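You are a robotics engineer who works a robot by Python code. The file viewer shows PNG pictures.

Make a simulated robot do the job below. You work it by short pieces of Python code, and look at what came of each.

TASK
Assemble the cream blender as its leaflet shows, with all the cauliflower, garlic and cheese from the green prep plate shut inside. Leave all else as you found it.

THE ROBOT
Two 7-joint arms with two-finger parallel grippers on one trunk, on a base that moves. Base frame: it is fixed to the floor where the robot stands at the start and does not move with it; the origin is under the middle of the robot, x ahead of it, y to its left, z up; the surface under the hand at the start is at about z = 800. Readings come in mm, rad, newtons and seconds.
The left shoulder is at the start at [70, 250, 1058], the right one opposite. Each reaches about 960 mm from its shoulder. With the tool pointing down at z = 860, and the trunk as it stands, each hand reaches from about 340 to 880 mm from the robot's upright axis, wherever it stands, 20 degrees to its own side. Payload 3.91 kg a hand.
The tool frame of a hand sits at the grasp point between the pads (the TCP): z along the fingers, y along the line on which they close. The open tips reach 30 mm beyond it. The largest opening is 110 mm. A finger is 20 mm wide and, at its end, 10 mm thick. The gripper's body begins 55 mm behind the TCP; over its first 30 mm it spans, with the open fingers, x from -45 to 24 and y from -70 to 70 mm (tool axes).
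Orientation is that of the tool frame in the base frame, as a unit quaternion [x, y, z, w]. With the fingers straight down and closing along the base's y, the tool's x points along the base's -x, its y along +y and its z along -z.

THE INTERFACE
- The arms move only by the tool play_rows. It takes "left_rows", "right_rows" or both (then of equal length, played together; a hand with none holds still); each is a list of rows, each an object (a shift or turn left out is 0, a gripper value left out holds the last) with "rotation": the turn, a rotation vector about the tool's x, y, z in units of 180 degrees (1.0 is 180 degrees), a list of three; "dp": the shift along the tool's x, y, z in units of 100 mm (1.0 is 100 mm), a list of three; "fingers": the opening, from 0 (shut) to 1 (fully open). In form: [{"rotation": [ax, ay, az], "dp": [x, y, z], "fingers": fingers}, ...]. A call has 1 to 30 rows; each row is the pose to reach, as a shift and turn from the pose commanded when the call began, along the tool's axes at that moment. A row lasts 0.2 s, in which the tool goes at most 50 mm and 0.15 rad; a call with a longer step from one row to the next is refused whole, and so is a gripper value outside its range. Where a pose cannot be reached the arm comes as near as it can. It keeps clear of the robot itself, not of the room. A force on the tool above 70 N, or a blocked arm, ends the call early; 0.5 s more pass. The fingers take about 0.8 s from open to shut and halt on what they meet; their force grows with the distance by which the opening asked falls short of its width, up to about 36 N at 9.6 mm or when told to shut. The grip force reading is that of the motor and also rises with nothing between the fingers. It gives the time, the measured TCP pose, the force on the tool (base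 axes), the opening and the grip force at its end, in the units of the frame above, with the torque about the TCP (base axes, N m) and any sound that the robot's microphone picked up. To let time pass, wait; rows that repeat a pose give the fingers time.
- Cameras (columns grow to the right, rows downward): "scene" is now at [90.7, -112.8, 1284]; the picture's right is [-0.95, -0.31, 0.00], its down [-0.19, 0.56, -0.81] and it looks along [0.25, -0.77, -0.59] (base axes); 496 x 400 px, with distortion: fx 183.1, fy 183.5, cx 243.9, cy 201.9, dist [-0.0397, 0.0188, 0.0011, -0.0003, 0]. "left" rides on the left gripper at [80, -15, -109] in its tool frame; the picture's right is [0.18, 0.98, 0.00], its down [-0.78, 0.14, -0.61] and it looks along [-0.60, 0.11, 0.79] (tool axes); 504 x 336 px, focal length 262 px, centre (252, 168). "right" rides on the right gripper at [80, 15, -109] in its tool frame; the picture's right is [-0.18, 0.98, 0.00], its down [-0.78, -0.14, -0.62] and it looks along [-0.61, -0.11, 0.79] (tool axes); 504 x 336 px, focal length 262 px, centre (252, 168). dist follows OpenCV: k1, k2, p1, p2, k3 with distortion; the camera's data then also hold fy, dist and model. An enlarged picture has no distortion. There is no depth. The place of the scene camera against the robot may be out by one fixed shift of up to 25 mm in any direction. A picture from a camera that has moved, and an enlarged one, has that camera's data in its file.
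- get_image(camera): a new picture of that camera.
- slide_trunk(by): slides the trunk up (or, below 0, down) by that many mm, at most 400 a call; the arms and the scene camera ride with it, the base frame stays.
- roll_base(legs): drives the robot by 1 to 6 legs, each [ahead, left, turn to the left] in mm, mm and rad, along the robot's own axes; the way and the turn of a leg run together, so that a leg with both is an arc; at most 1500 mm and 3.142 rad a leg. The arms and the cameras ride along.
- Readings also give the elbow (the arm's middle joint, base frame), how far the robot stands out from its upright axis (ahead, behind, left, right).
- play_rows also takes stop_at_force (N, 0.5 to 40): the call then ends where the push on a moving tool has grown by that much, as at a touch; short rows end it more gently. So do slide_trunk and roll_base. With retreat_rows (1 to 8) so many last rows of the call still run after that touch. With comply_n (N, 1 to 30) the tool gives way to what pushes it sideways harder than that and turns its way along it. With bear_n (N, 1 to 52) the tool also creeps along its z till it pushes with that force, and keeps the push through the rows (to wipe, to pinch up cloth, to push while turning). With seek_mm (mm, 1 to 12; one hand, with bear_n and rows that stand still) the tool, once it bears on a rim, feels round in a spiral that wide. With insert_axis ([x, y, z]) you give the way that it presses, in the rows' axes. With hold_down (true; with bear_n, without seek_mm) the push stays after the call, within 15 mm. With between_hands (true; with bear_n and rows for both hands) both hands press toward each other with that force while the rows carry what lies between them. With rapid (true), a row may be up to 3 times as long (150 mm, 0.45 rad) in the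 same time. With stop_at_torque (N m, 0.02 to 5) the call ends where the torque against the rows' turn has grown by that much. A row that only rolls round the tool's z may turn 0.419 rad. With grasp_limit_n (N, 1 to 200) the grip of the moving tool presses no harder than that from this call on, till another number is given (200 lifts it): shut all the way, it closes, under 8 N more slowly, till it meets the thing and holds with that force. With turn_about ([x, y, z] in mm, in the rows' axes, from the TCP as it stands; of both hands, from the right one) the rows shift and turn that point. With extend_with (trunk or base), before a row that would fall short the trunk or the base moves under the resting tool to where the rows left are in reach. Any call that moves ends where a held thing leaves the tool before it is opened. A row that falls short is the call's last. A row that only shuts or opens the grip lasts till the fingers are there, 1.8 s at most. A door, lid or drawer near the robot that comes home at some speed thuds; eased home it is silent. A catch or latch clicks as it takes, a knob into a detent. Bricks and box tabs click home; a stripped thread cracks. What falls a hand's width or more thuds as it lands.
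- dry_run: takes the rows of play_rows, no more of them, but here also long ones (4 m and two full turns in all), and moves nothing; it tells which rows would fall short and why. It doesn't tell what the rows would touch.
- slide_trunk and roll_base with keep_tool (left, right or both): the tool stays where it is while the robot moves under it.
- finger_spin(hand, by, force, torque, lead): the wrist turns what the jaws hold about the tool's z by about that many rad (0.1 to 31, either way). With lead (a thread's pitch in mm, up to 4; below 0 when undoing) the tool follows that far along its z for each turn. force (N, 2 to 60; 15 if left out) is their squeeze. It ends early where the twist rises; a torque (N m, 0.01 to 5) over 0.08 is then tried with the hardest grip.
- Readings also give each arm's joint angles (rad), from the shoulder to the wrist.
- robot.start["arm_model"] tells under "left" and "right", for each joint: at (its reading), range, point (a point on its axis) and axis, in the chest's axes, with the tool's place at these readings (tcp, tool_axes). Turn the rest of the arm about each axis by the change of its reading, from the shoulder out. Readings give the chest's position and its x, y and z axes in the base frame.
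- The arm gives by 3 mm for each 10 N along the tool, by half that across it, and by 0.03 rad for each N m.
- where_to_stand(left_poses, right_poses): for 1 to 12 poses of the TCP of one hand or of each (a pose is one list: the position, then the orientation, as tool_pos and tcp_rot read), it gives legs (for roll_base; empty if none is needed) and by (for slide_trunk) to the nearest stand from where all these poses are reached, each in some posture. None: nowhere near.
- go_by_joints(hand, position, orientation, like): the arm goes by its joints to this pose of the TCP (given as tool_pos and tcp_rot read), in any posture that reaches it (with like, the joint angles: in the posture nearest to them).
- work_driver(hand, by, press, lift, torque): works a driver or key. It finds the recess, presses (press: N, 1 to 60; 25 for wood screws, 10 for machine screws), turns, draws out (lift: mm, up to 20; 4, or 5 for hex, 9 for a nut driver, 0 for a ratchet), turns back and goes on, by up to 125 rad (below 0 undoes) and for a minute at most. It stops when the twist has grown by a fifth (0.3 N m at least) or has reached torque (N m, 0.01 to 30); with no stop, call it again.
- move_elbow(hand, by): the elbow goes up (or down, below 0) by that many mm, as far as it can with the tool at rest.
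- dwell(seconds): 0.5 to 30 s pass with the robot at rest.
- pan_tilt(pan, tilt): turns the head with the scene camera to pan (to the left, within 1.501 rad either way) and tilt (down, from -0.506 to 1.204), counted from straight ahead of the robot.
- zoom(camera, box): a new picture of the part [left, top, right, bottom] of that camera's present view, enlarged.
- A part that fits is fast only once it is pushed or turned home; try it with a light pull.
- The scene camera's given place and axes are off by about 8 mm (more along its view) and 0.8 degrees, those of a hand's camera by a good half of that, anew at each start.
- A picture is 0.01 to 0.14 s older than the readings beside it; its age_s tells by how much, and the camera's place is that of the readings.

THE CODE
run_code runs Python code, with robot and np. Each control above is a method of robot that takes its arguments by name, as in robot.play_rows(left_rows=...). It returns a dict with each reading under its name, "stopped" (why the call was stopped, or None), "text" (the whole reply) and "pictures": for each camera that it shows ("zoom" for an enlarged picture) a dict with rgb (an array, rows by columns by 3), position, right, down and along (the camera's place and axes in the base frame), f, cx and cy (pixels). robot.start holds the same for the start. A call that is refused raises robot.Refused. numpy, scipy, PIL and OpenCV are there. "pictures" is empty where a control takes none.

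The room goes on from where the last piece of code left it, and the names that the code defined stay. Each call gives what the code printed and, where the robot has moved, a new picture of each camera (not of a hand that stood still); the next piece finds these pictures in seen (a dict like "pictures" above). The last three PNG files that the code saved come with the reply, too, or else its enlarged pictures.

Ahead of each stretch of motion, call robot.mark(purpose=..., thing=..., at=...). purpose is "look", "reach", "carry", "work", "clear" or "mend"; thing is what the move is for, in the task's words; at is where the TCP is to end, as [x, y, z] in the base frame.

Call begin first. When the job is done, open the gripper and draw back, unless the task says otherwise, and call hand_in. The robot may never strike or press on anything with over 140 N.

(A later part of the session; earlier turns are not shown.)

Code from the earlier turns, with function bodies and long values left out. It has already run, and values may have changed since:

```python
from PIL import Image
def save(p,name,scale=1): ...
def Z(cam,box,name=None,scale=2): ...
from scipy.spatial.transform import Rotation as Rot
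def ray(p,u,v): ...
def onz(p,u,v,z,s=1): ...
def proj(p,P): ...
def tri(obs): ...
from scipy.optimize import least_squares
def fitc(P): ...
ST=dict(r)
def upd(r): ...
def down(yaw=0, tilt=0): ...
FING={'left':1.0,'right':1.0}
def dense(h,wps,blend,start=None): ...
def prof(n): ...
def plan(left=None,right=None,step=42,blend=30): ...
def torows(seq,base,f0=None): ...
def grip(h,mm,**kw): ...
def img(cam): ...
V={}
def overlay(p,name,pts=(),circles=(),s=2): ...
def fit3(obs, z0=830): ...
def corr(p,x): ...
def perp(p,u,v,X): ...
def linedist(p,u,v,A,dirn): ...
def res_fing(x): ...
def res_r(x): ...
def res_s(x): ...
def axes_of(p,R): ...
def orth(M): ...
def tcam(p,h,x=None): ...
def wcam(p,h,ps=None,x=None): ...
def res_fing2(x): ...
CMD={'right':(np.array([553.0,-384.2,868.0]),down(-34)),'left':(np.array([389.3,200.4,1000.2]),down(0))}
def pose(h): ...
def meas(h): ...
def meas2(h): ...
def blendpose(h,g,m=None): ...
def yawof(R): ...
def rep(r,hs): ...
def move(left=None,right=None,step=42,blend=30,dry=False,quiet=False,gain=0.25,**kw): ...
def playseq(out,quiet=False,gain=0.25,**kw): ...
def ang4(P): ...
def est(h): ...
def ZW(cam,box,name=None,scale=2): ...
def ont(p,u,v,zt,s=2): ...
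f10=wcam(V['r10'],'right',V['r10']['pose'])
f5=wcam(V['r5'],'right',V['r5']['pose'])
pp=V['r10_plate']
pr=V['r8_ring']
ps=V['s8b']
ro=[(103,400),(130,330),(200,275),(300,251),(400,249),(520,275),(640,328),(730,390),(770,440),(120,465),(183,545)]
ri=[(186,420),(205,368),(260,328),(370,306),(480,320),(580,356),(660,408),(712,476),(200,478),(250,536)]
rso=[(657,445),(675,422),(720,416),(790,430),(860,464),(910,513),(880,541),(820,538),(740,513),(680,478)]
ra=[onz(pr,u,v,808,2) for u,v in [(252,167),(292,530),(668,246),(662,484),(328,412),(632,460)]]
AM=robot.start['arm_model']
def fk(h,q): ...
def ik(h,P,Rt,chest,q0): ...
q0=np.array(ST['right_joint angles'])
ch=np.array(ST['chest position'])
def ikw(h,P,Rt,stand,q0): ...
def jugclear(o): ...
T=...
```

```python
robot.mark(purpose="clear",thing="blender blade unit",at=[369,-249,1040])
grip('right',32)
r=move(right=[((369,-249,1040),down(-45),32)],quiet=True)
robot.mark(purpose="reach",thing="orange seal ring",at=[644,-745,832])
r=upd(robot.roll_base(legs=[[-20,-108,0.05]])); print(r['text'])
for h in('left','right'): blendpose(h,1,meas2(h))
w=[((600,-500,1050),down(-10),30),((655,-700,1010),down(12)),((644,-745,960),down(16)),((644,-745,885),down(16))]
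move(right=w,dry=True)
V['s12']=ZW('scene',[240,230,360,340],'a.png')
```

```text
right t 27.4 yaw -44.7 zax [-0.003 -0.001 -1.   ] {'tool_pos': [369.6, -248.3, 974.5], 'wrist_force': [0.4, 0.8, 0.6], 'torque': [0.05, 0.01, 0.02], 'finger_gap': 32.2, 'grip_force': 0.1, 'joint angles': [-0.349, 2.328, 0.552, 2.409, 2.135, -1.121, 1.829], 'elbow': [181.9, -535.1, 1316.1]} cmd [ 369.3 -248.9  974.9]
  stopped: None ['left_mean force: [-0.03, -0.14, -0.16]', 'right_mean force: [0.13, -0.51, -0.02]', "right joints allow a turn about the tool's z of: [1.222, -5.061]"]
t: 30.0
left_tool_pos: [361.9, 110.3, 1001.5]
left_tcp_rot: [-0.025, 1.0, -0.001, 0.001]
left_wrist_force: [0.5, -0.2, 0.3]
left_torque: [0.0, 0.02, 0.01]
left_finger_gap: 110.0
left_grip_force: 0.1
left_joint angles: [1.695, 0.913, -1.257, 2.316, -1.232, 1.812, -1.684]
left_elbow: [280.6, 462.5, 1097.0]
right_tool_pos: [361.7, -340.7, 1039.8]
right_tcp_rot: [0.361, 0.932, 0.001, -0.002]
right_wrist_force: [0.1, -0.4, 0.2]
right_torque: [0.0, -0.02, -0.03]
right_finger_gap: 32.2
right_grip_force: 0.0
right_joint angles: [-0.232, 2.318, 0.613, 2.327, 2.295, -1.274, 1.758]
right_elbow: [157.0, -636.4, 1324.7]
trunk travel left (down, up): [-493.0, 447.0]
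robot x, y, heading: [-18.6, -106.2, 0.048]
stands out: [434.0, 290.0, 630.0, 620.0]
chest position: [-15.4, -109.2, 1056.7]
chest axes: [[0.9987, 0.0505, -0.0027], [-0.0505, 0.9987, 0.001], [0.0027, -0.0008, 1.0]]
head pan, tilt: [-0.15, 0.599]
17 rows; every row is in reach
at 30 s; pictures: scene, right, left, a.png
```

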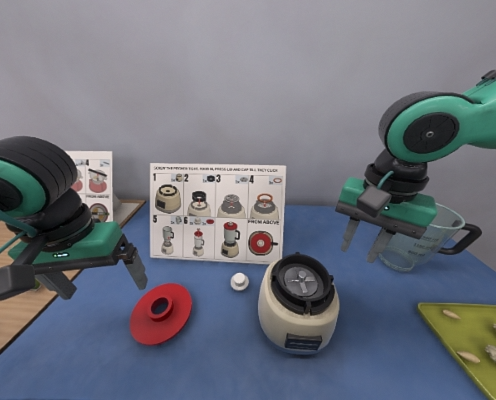

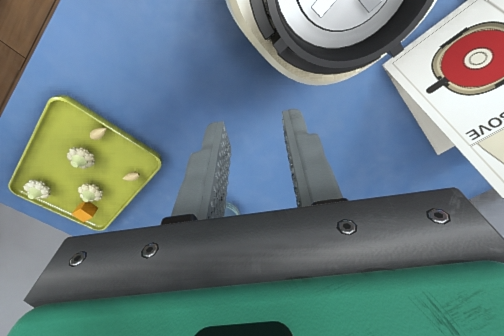

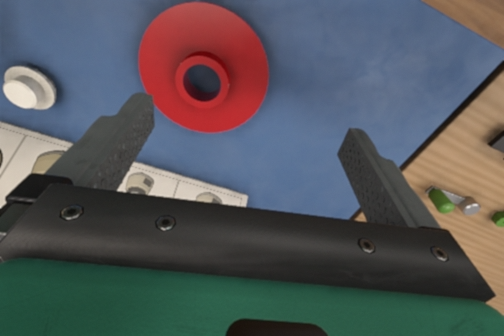

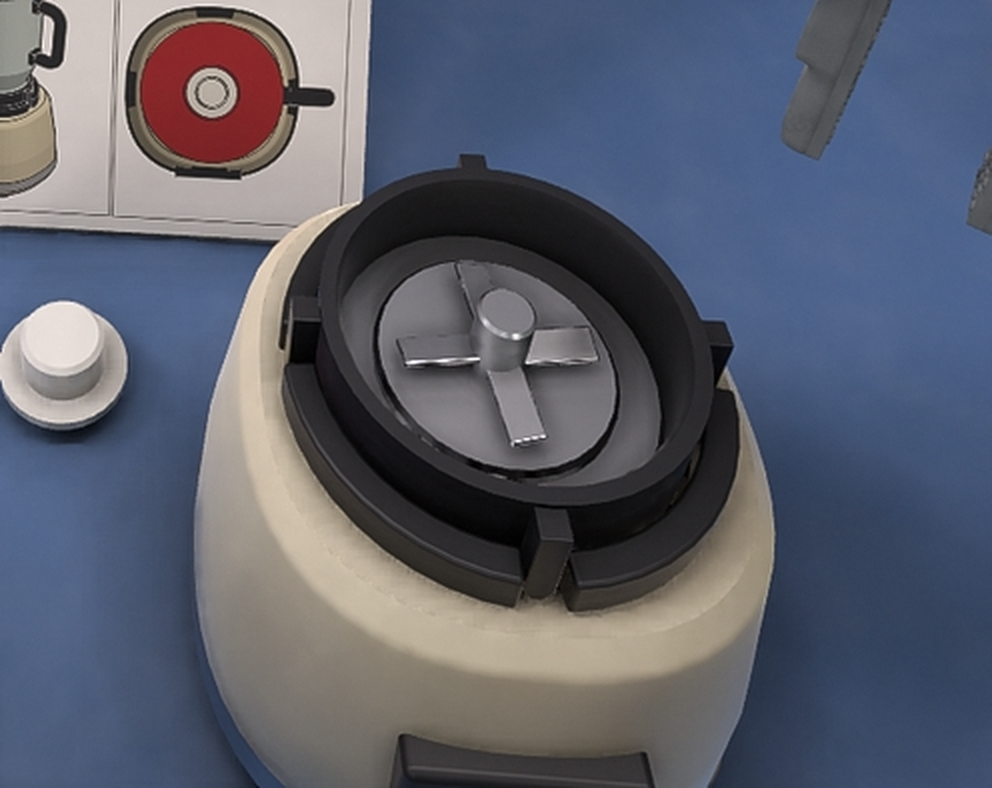

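```python
V['r12_plate']=ZW('right',[0,90,210,235],'a.png')
V['l12_lid']=ZW('left',[100,0,310,140]); V['l12_cap']=ZW('left',[0,55,90,120]); V['s12_lid']=ZW('scene',[120,265,260,355])
V['s12_jug']=ZW('scene',[370,190,490,285]); V['s12_plate']=ZW('scene',[410,295,496,400])
w=[((600,-500,1050),down(-10),30),((655,-700,1010),down(12)),((644,-745,960),down(16)),((644,-745,895),down(16))]
r=move(right=w)
V['r13']=ZW('right',[160,20,350,147],'b.png')
V['s13_jug']=ZW('scene',[350,150,490,285],'c.png')
```

```text
right t 34.6 yaw 15.9 zax [ 0.002  0.002 -1.   ] {'tool_pos': [645.1, -743.4, 896.0], 'wrist_force': [0.7, 0.4, 0.3], 'torque': [-0.04, -0.02, 0.01], 'finger_gap': 32.2, 'grip_force': 0.0, 'joint angles': [-1.038, 2.142, 0.641, 0.995, 2.072, -1.349, -0.422], 'elbow': [285.0, -675.2, 1159.5]} cmd [ 644.3 -744.6  895.2]
  stopped: None ["right joints allow a turn about the tool's z of: [3.665, -2.618]"]
at 35 s; pictures: scene, right, a.png, b.png, c.png
```

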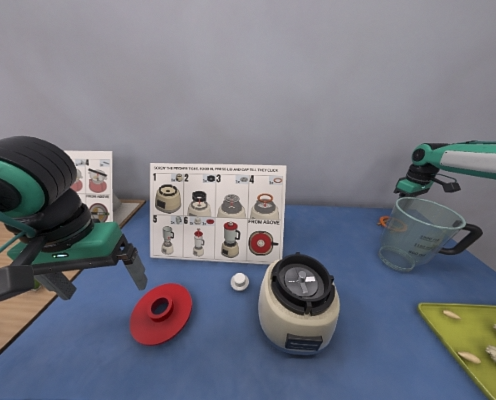

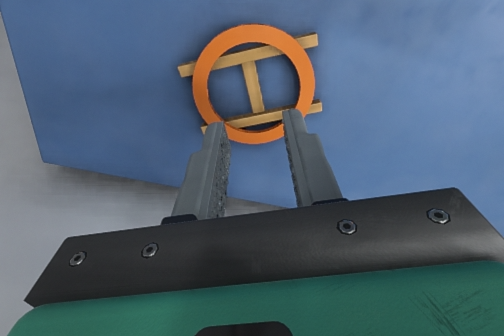

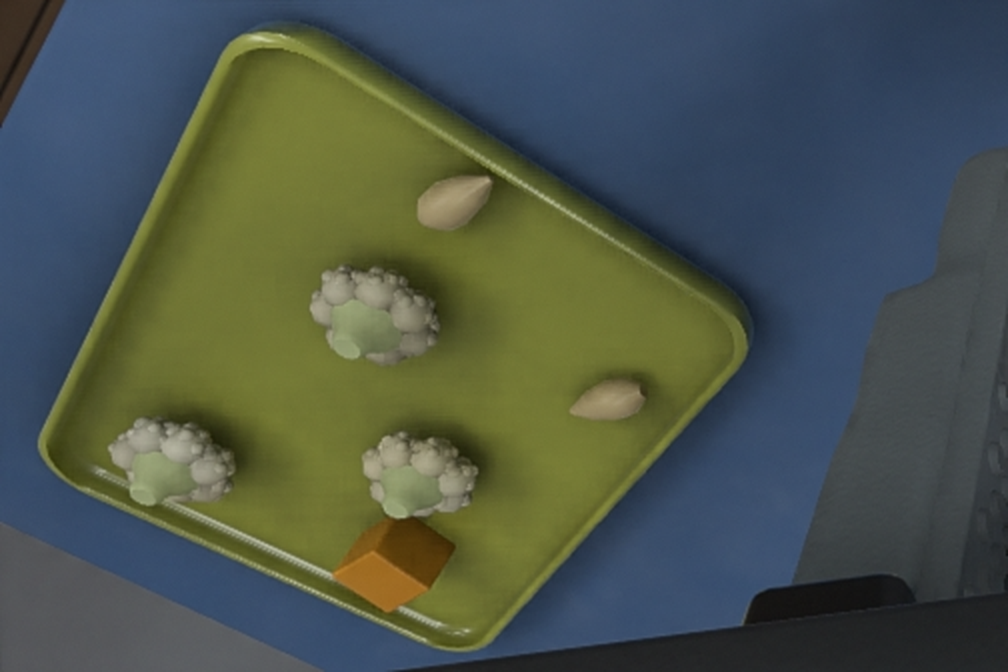

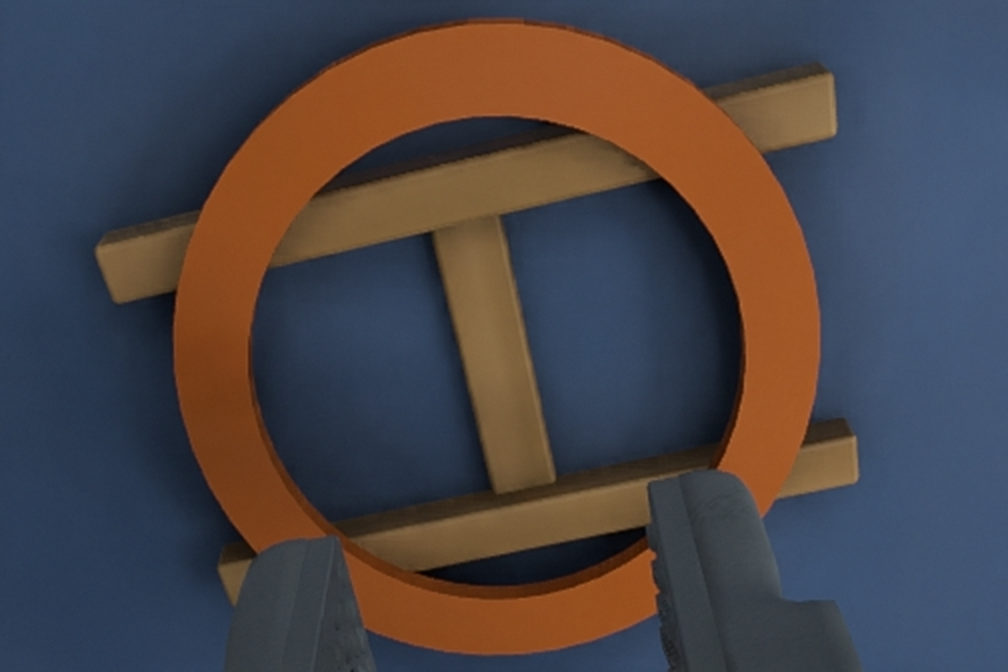

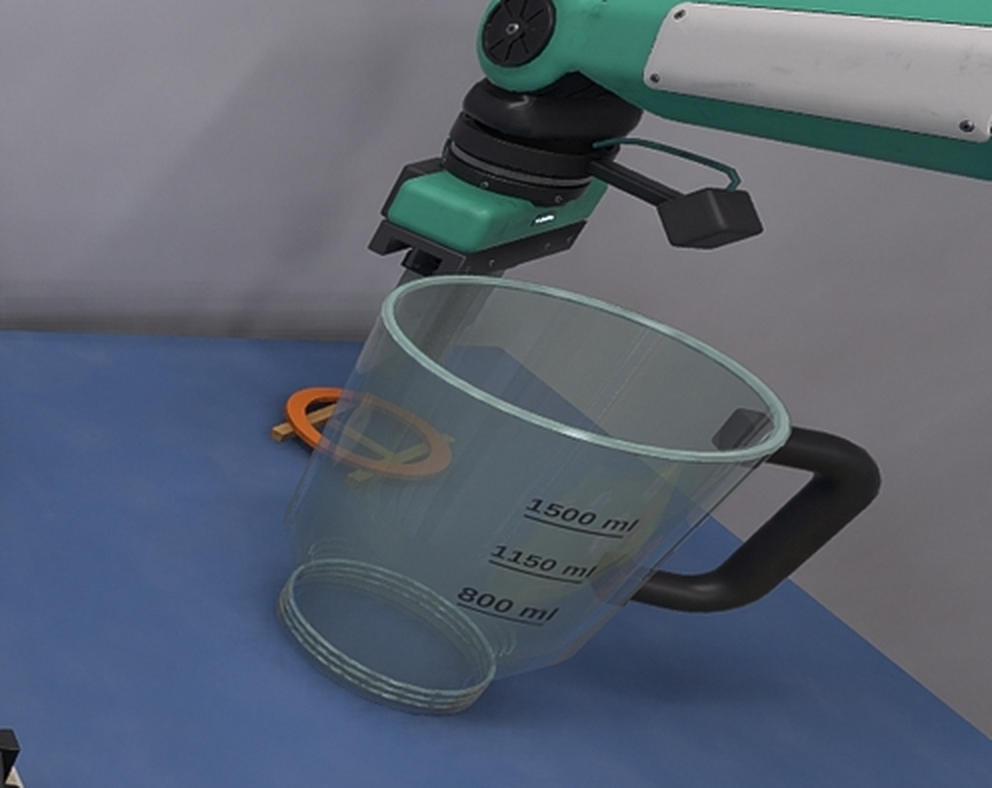

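```python
p=V['r13']
ro13=[(174,345),(200,212),(280,105),(390,42),(500,24),(610,45),(705,100),(790,205),(820,330),(800,455),(762,518),(640,620),(500,655),(375,632),(255,548),(195,450)]
ri13=[(248,350),(270,262),(320,188),(400,134),(500,116),(590,135),(665,181),(725,258),(746,350),(720,465),(640,556),(500,599),(410,583),(335,535),(275,455)]
print(fit3([(p,ro13),(pr,ro)],812))
for zz in (811,813): print(fitc([onz(p,u,v,zz,2) for u,v in ro13]),fitc([onz(p,u,v,zz,2) for u,v in ri13]))
print(np.array([onz(p,u,v,809,2) for u,v in [(115,303),(835,135),(225,562),(855,436)]]))
pt=tcam(p,'right'); 
for u,v in [(648,485),(738,480),(770,560),(781,600),(337,538),(258,555),(228,640)]:
    o,d=ray(pt,u/2,v/2); print(o+d*(9-o[0])/d[0])
```

```text
(array([ 643.064, -745.158,  813.029,   44.958]), 0.78)
(array([ 643.139, -744.875]), np.float64(45.72), 0.18) (array([ 643.007, -744.699]), np.float64(35.21), 0.28)
(array([ 642.34 , -744.973]), np.float64(45.24), 0.17) (array([ 642.209, -744.798]), np.float64(34.84), 0.27)
[[ 637.217 -798.834  809.   ]
 [ 606.588 -704.437  809.   ]
 [ 676.702 -784.527  809.   ]
 [ 646.957 -691.214  809.   ]]
[ 9.    17.091 30.826]
[ 9.    26.419 28.451]
[ 9.    26.933 10.964]
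[ 9.    26.724  3.541]
[  9.    -17.435  30.856]
[  9.    -26.377  30.015]
[  9.    -27.215  12.626]
at 35 s; pictures: none, as the robot has not moved
```

```python
CMD['right']=p['pose']
r=move(right=[((642.2,-744.9,855),down(17.5),36),((642.2,-744.9,833.5),down(17.5),36)],step=22,blend=10)
r=upd(robot.play_rows(right_rows=[{'fingers':g/110} for g in (44,50,54,54)]));FING['right']=54/110;rep(r,['right'])
V['r14']=ZW('right',[130,20,400,200],'a.png')
```

```text
right t 35.6 yaw 17.2 zax [-0.002 -0.    -1.   ] {'tool_pos': [641.8, -745.6, 832.8], 'wrist_force': [0.3, -0.3, 0.2], 'torque': [0.0, 0.0, 0.01], 'finger_gap': 35.3, 'grip_force': 0.1, 'joint angles': [-1.1, 2.169, 0.518, 1.007, 2.173, -1.201, -0.471], 'elbow': [298.5, -672.0, 1151.2]} cmd [ 642.1 -745.1  833.3]
  stopped: None ["right joints allow a turn about the tool's z of: [3.665, -2.443]"]
right t 41.8 yaw 17.4 zax [ 0.002  0.    -1.   ] {'tool_pos': [642.1, -745.6, 833.1], 'wrist_force': [0.3, -0.4, -0.5], 'torque': [-0.01, 0.0, -0.02], 'finger_gap': 49.1, 'grip_force': 0.1, 'joint angles': [-1.1, 2.168, 0.522, 1.005, 2.173, -1.201, -0.475], 'elbow': [296.2, -666.7, 1148.7]} cmd [ 642.1 -745.1  833.3]
  stopped: None ['left_mean force: [0.01, 0.04, -0.05]', 'right_mean force: [-0.13, -0.03, -0.12]', "right joints allow a turn about the tool's z of: [3.665, -2.443]"]
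at 42 s; pictures: scene, right, a.png
```

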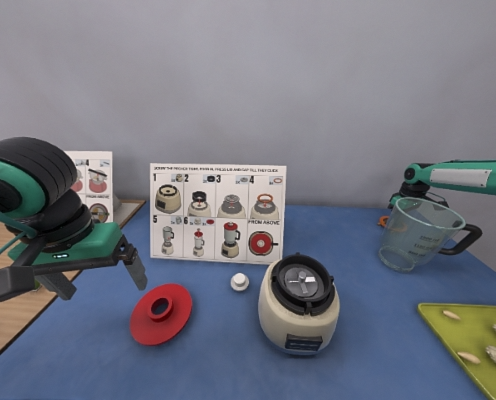

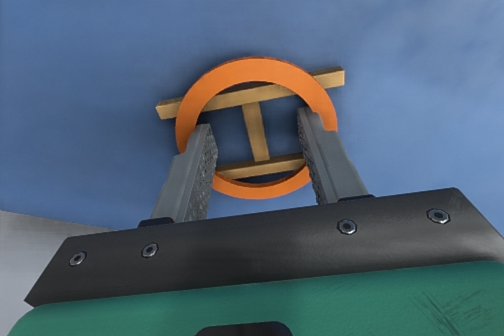

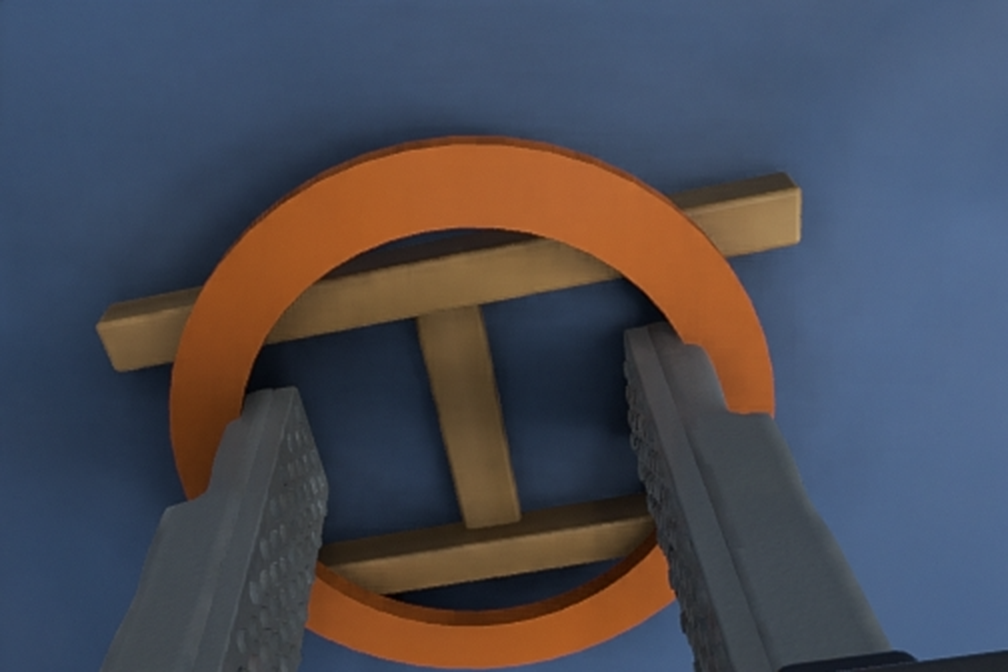

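```python
robot.mark(purpose="carry",thing="orange seal ring",at=[366,-247,970])
r=move(right=[((642.2,-745,900),None)],step=25,quiet=True)
p=V['r15']=ZW('right',[130,20,400,200],'a.png')
def orange(p):
    x=p['rgb'].astype(float); return (x[...,0]>1.4*x[...,1])&(x[...,0]>2.2*x[...,2])&(x[...,0]>60)
m1,m2=orange(p),orange(V['r14']); iou=(m1&m2).sum()/(m1|m2).sum(); print(iou)
w=[((648,-735,1000),down(18)),((590,-500,1060),down(28)),((400,-270,1035),down(43)),((366,-247,1000),down(45))]
if iou>0.8:
    r=move(right=w)
    V['r16']=ZW('right',[110,0,410,200],'a.png')
    V['s16']=ZW('scene',[255,225,355,325],'b.png')
```

```text
0.943909973521624
right t 47.5 yaw 45.0 zax [ 0.003 -0.003 -1.   ] {'tool_pos': [367.2, -247.0, 1000.3], 'wrist_force': [-0.6, -0.7, 0.1], 'torque': [-0.03, -0.01, 0.01], 'finger_gap': 49.1, 'grip_force': 0.0, 'joint angles': [-0.648, 2.442, 1.011, 2.325, 2.152, -1.23, 0.586], 'elbow': [277.7, -587.8, 1304.0]} cmd [ 366.3 -247.  1000.1]
  stopped: None ["right joints allow a turn about the tool's z of: [2.443, -3.665]"]
at 47 s; pictures: scene, right, a.png, b.png
```

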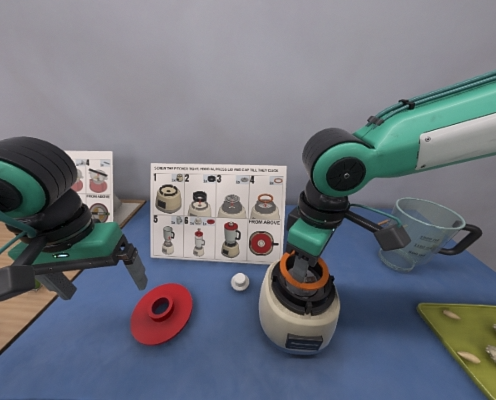

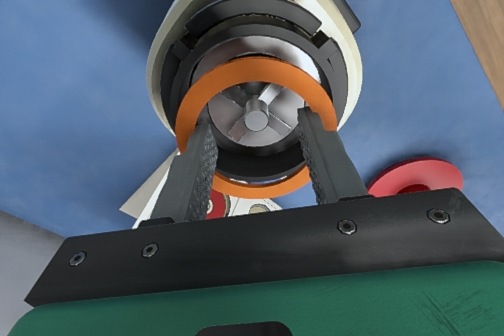

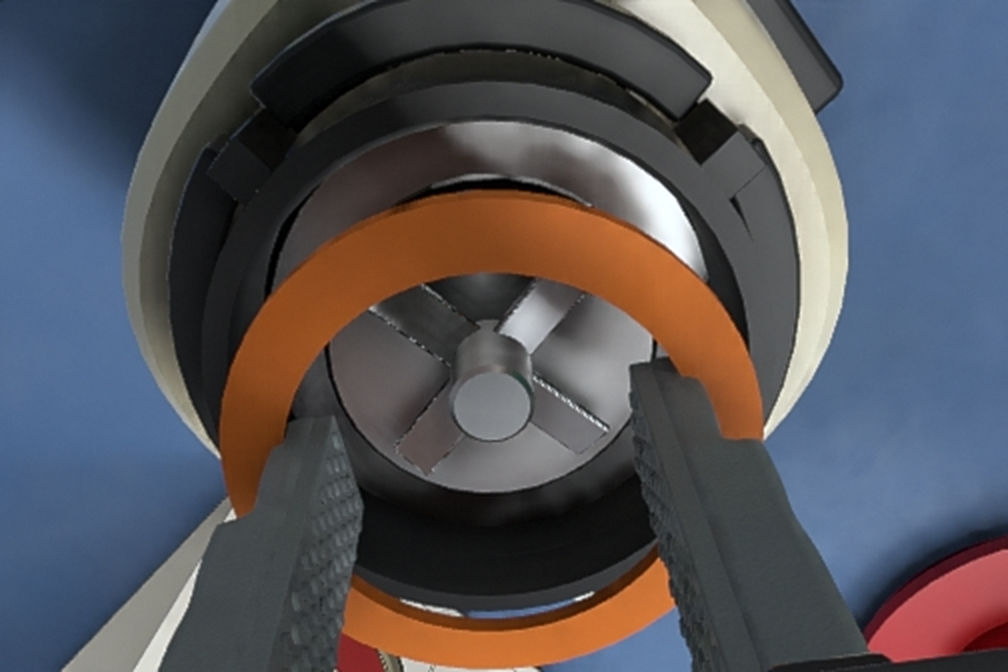

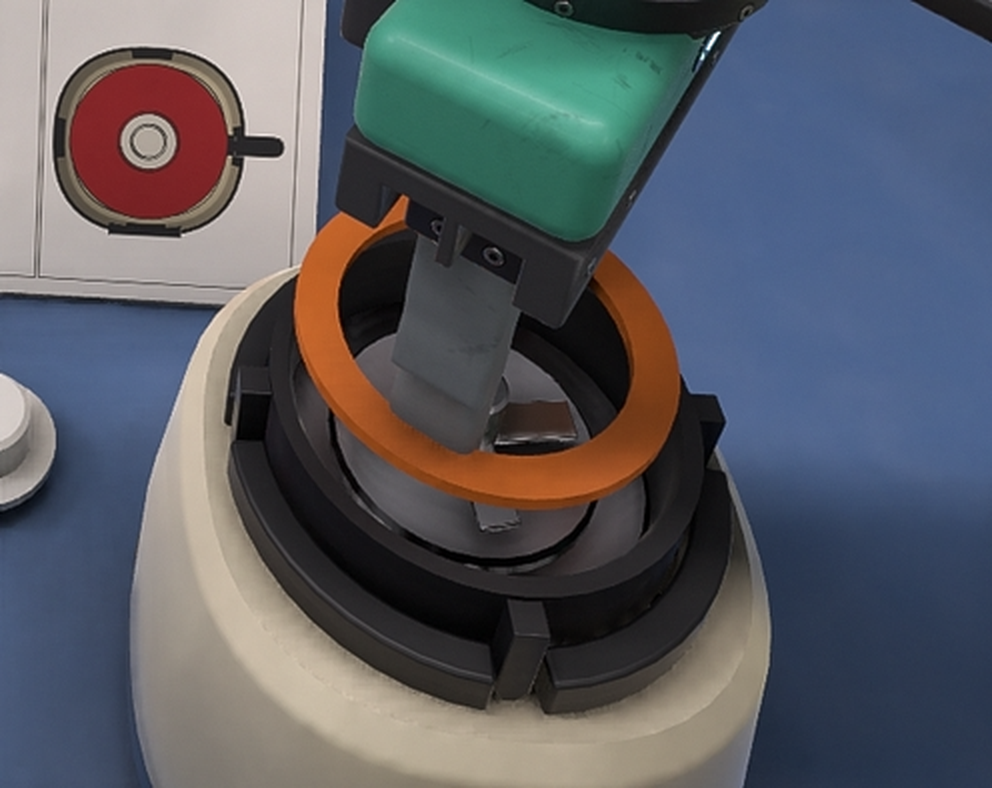

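```python
p=V['r16'];q=V['s16'];zt=p['pose'][0][2];print(p['pose'][0])
rg16=[(221,450),(235,358),(275,290),(370,220),(490,195),(600,212),(700,282),(748,355),(763,430),(660,615),(500,669),(345,632),(235,510)]
boss=[(329,350),(345,405),(400,468),(490,493),(570,476),(625,425),(653,350),(490,188)]
cin=[(245,300),(275,238),(330,175),(410,130),(490,120),(570,132),(650,178),(705,258)]
print('ring',fitc([onz(p,u,v,zt-20.5,2) for u,v in rg16]))
print('boss',fitc([onz(p,u,v,937.5,2) for u,v in boss]),'hub',onz(p,492,407,955.3,2),'collar',fitc([onz(p,u,v,957,2) for u,v in cin]))
rs16=[(296,315),(310,250),(335,217),(620,260),(660,315),(680,385),(660,455),(610,492),(540,502),(450,483),(370,435),(315,370)]
cs16=[(270,365),(290,440),(350,520),(440,578),(540,600),(620,588),(680,540),(706,450)]
print('scene',fitc([onz(q,u,v,zt-20.5,2) for u,v in rs16]),fitc([onz(q,u,v,957,2) for u,v in cs16]))
```

```text
[ 366.558 -246.923 1000.142]
ring (array([ 367.84 , -245.856]), np.float64(45.46), 0.24)
boss (array([ 365.832, -246.465]), np.float64(33.29), 0.24) hub [ 367.369 -245.561  955.3  ] collar (array([ 363.084, -250.45 ]), np.float64(44.13), 0.31)
scene (array([ 368.463, -248.096]), np.float64(45.38), 0.39) (array([ 366.276, -250.934]), np.float64(53.0), 0.17)
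at 47 s; pictures: none, as the robot has not moved
```

```python
P=pose('right')[0]+[-1.6,-0.8,0]
r=move(right=[((P[0],P[1],988),None),((P[0],P[1],969.5),None)],step=8,blend=2,stop_at_force=3)
V['r17']=ZW('right',[110,0,410,200],'a.png')
if meas('right')[0][2]<974:
    robot.mark(purpose="clear",thing="orange seal ring",at=[P[0],P[1],1040])
    grip('right',40)
    V['r18']=ZW('right',[110,0,410,200],'b.png')
    V['s18']=ZW('scene',[255,225,355,325],'c.png')
```

```text
right t 49.2 yaw 45.0 zax [ 0.002 -0.004 -1.   ] {'tool_pos': [364.5, -248.3, 979.8], 'wrist_force': [0.2, 0.0, -0.1], 'torque': [-0.02, 0.0, 0.02], 'finger_gap': 49.1, 'grip_force': 0.0, 'joint angles': [-0.672, 2.452, 0.981, 2.351, 2.107, -1.185, 0.614], 'elbow': [282.4, -584.8, 1301.9]} cmd [ 364.6 -247.7  980.4]
  stopped: stopped in row 5 (right hand): the force on the tool changed by as much as was asked; the commanded pose now lies on the row's line, as far along as the tool got ["right joints allow a turn about the tool's z of: [2.443, -3.665]", "stopped in row 5 (right hand): the force on the tool changed by as much as was asked; the commanded pose now lies on the row's line, as far along as the tool got"]
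at 49 s; pictures: scene, right, a.png
```

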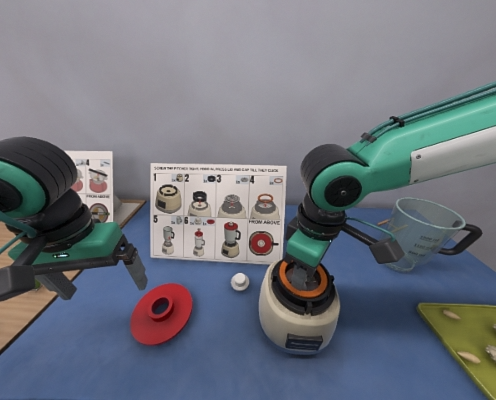

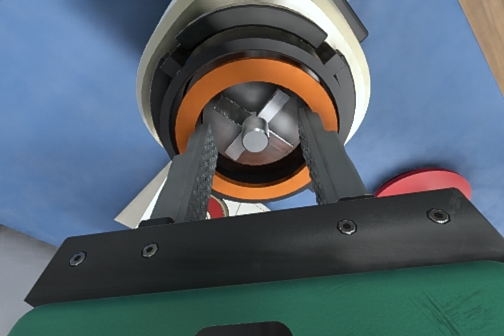

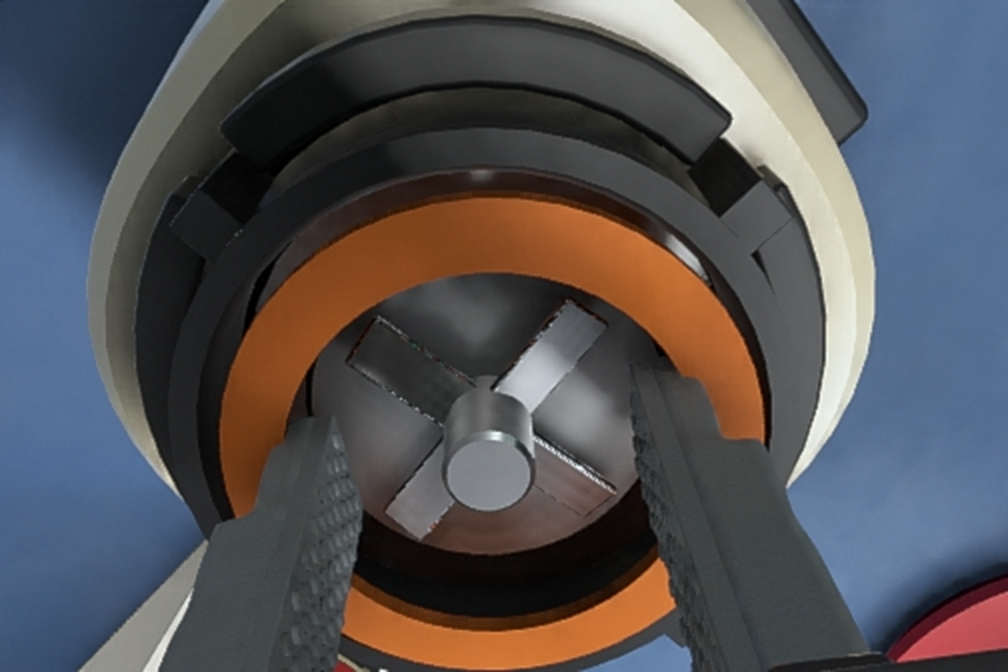

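```python
p=V['r17'];zt=p['pose'][0][2]
x=p['rgb'].astype(float); Image.fromarray((255*(x/255)**0.55).astype(np.uint8)).resize((1008,672),Image.LANCZOS).save('a.png')
ci=[(196,420),(205,360),(240,290),(300,228),(390,181),(485,168),(580,181),(660,222),(725,288),(760,355),(771,420),(205,490)]
co=[(166,420),(180,330),(208,264),(290,180),(380,140),(485,127),(600,145),(690,195),(790,320),(803,430),(185,510)]
print('ring',fitc([onz(p,u,v,zt-20.5,2) for u,v in rg16]),'collar',fitc([onz(p,u,v,957,2) for u,v in ci]),fitc([onz(p,u,v,957,2) for u,v in co]),'hub',onz(p,490,475,955.3,2))
V['s17']=ZW('scene',[265,235,345,315],'b.png')
```

```text
ring (array([ 365.891, -246.703]), np.float64(45.45), 0.23) collar (array([ 367.01, -247.62]), np.float64(48.69), 0.21) (array([ 366.694, -247.612]), np.float64(53.88), 0.27) hub [ 368.119 -245.252  955.3  ]
at 49 s; pictures: a.png, b.png
```

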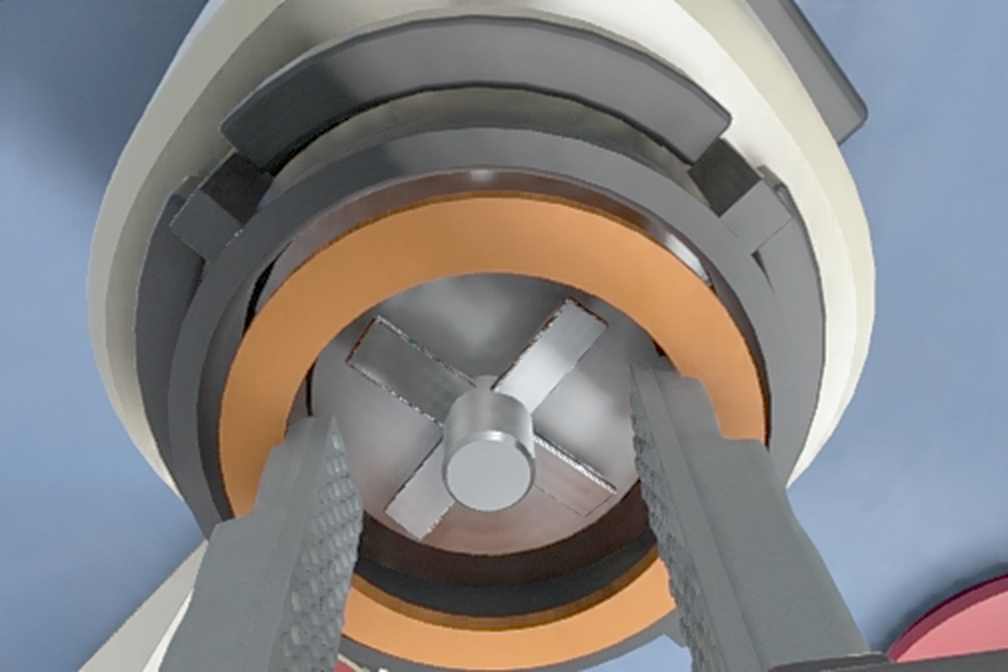

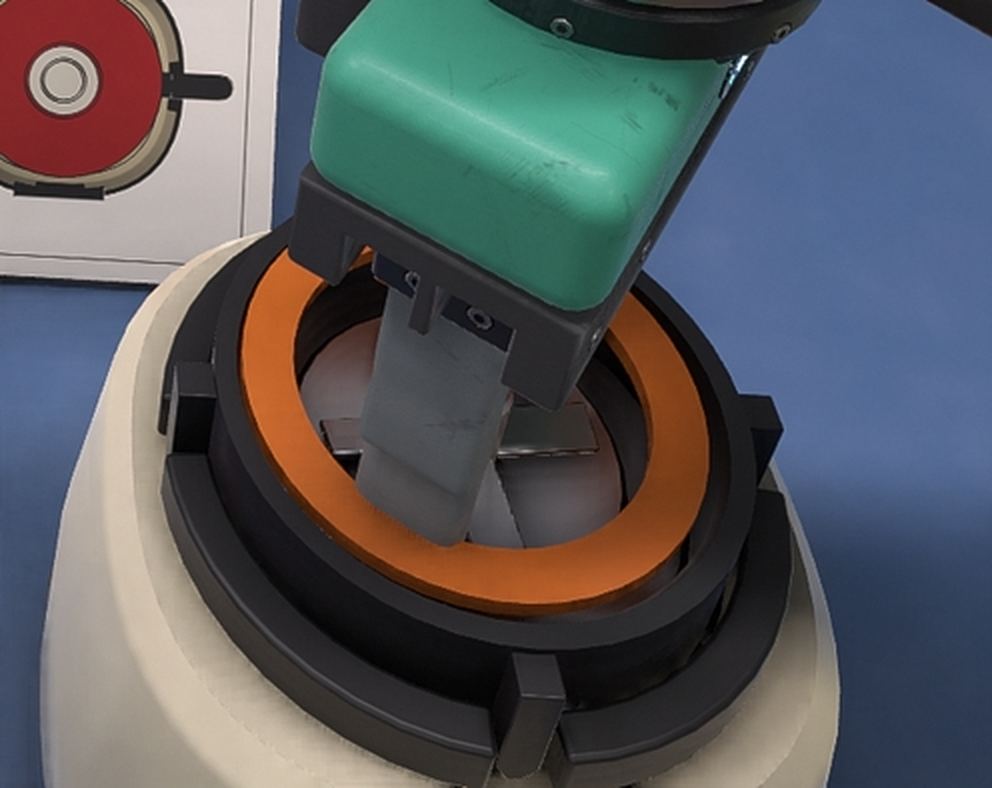

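```python
P=pose('right')[0]+[0.3,-2.0,0]
r=move(right=[((P[0],P[1],980.2),None),((P[0],P[1],970.5),None)],step=4,blend=1,stop_at_force=4)
V['r17']=ZW('right',[110,0,410,200],'a.png')
if meas('right')[0][2]<975:
    robot.mark(purpose="clear",thing="orange seal ring",at=[P[0],P[1],1040])
    grip('right',40)
    V['r18']=ZW('right',[110,0,410,200],'b.png')
    V['s18']=ZW('scene',[265,235,345,315],'c.png')
```

```text
right t 51.2 yaw 45.0 zax [ 0.002 -0.006 -1.   ] {'tool_pos': [366.2, -250.8, 968.5], 'wrist_force': [0.1, -0.6, 0.5], 'torque': [0.04, 0.0, 0.02], 'finger_gap': 49.1, 'grip_force': 0.2, 'joint angles': [-0.737, 2.428, 1.016, 2.363, 2.049, -1.208, 0.648], 'elbow': [295.5, -593.0, 1285.1]} cmd [ 365.2 -250.   970. ]
  stopped: None ["right joints allow a turn about the tool's z of: [2.443, -3.665]"]
right t 51.5 yaw 45.0 zax [ 0.    -0.006 -1.   ] {'tool_pos': [366.2, -250.4, 968.8], 'wrist_force': [0.5, 0.3, -0.2], 'torque': [-0.01, 0.02, 0.01], 'finger_gap': 41.2, 'grip_force': 0.1, 'joint angles': [-0.737, 2.428, 1.016, 2.361, 2.051, -1.21, 0.646], 'elbow': [292.9, -592.8, 1283.6]} cmd [ 365.2 -250.   970. ]
  stopped: None ['left_mean force: [-0.04, 0.1, 0.12]', 'right_mean force: [-0.24, -0.05, 0.24]', "right joints allow a turn about the tool's z of: [2.443, -3.665]"]
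at 52 s; pictures: scene, right, a.png, b.png, c.png
```

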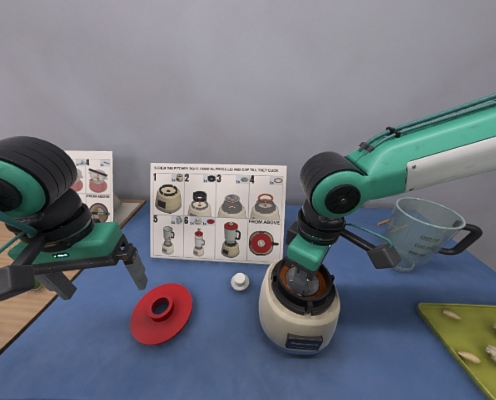

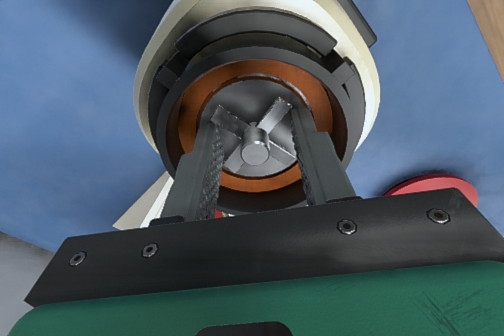

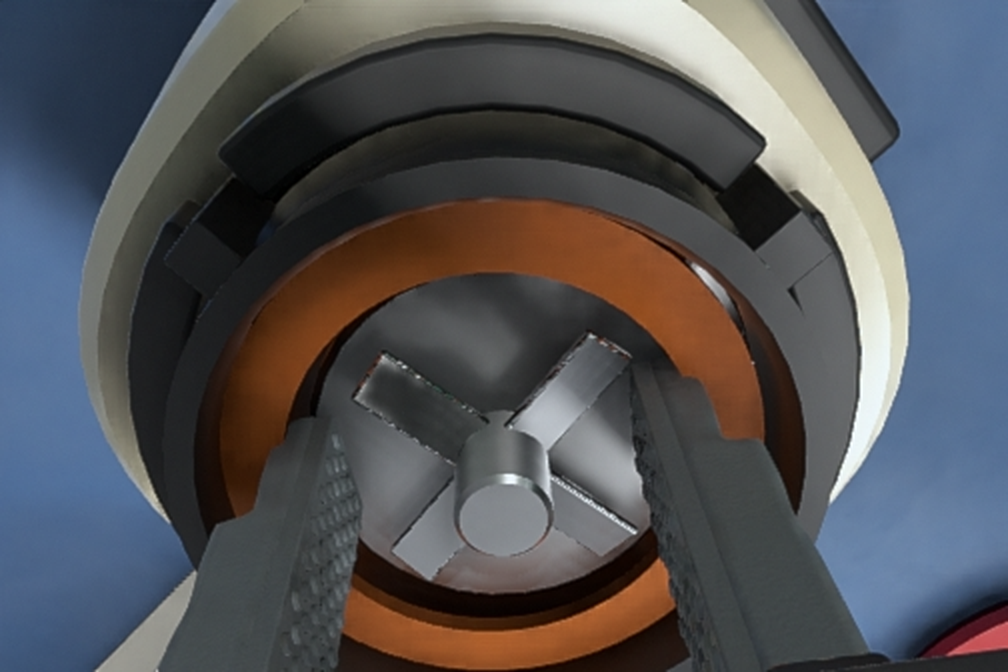

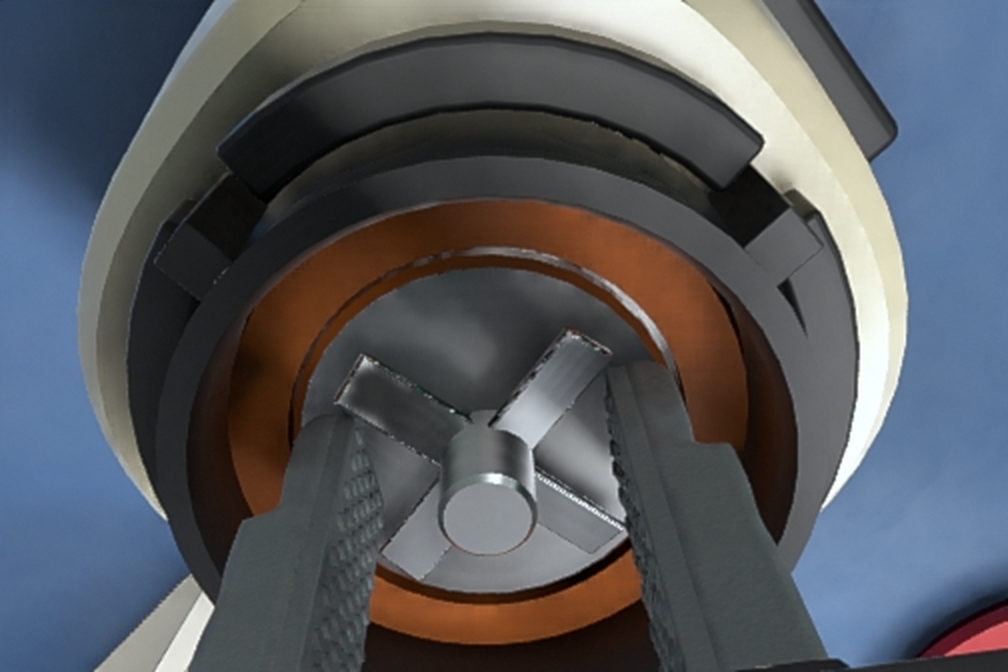

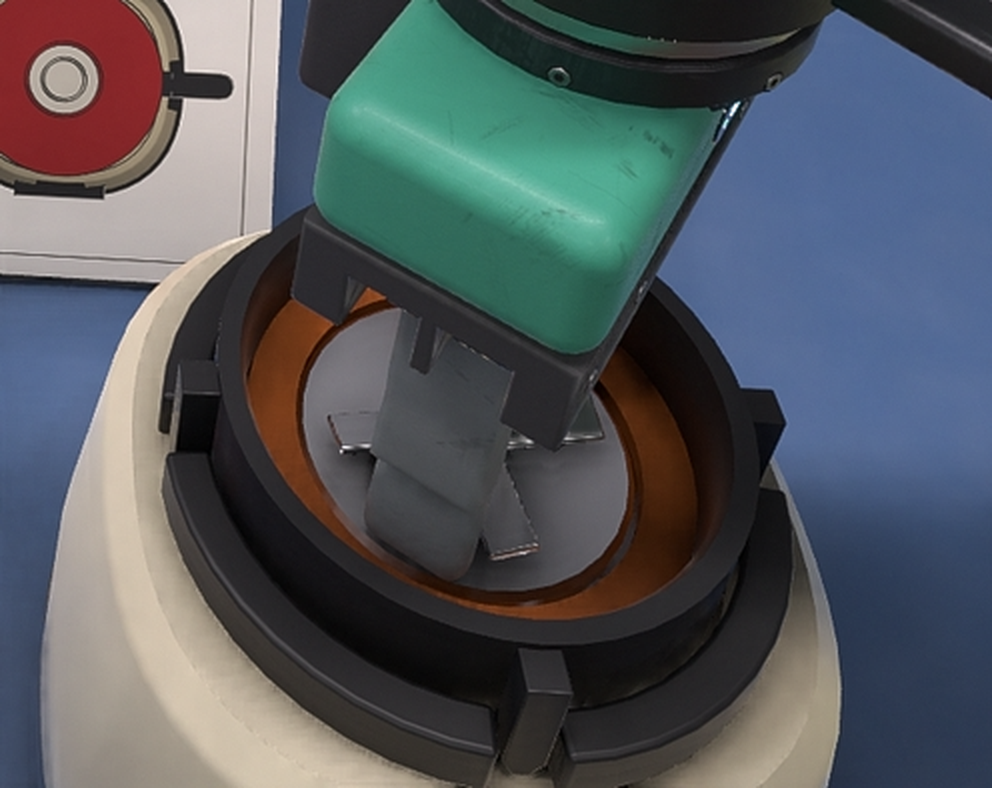

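```python
V['s18_jug']=ZW('scene',[372,190,487,280],'a.png')
V['s18_jb']=ZW('scene',[372,235,432,280],'b.png')
save(V['r2_jug'],'c.png',2)
```

```text
at 52 s; pictures: a.png, b.png, c.png
```

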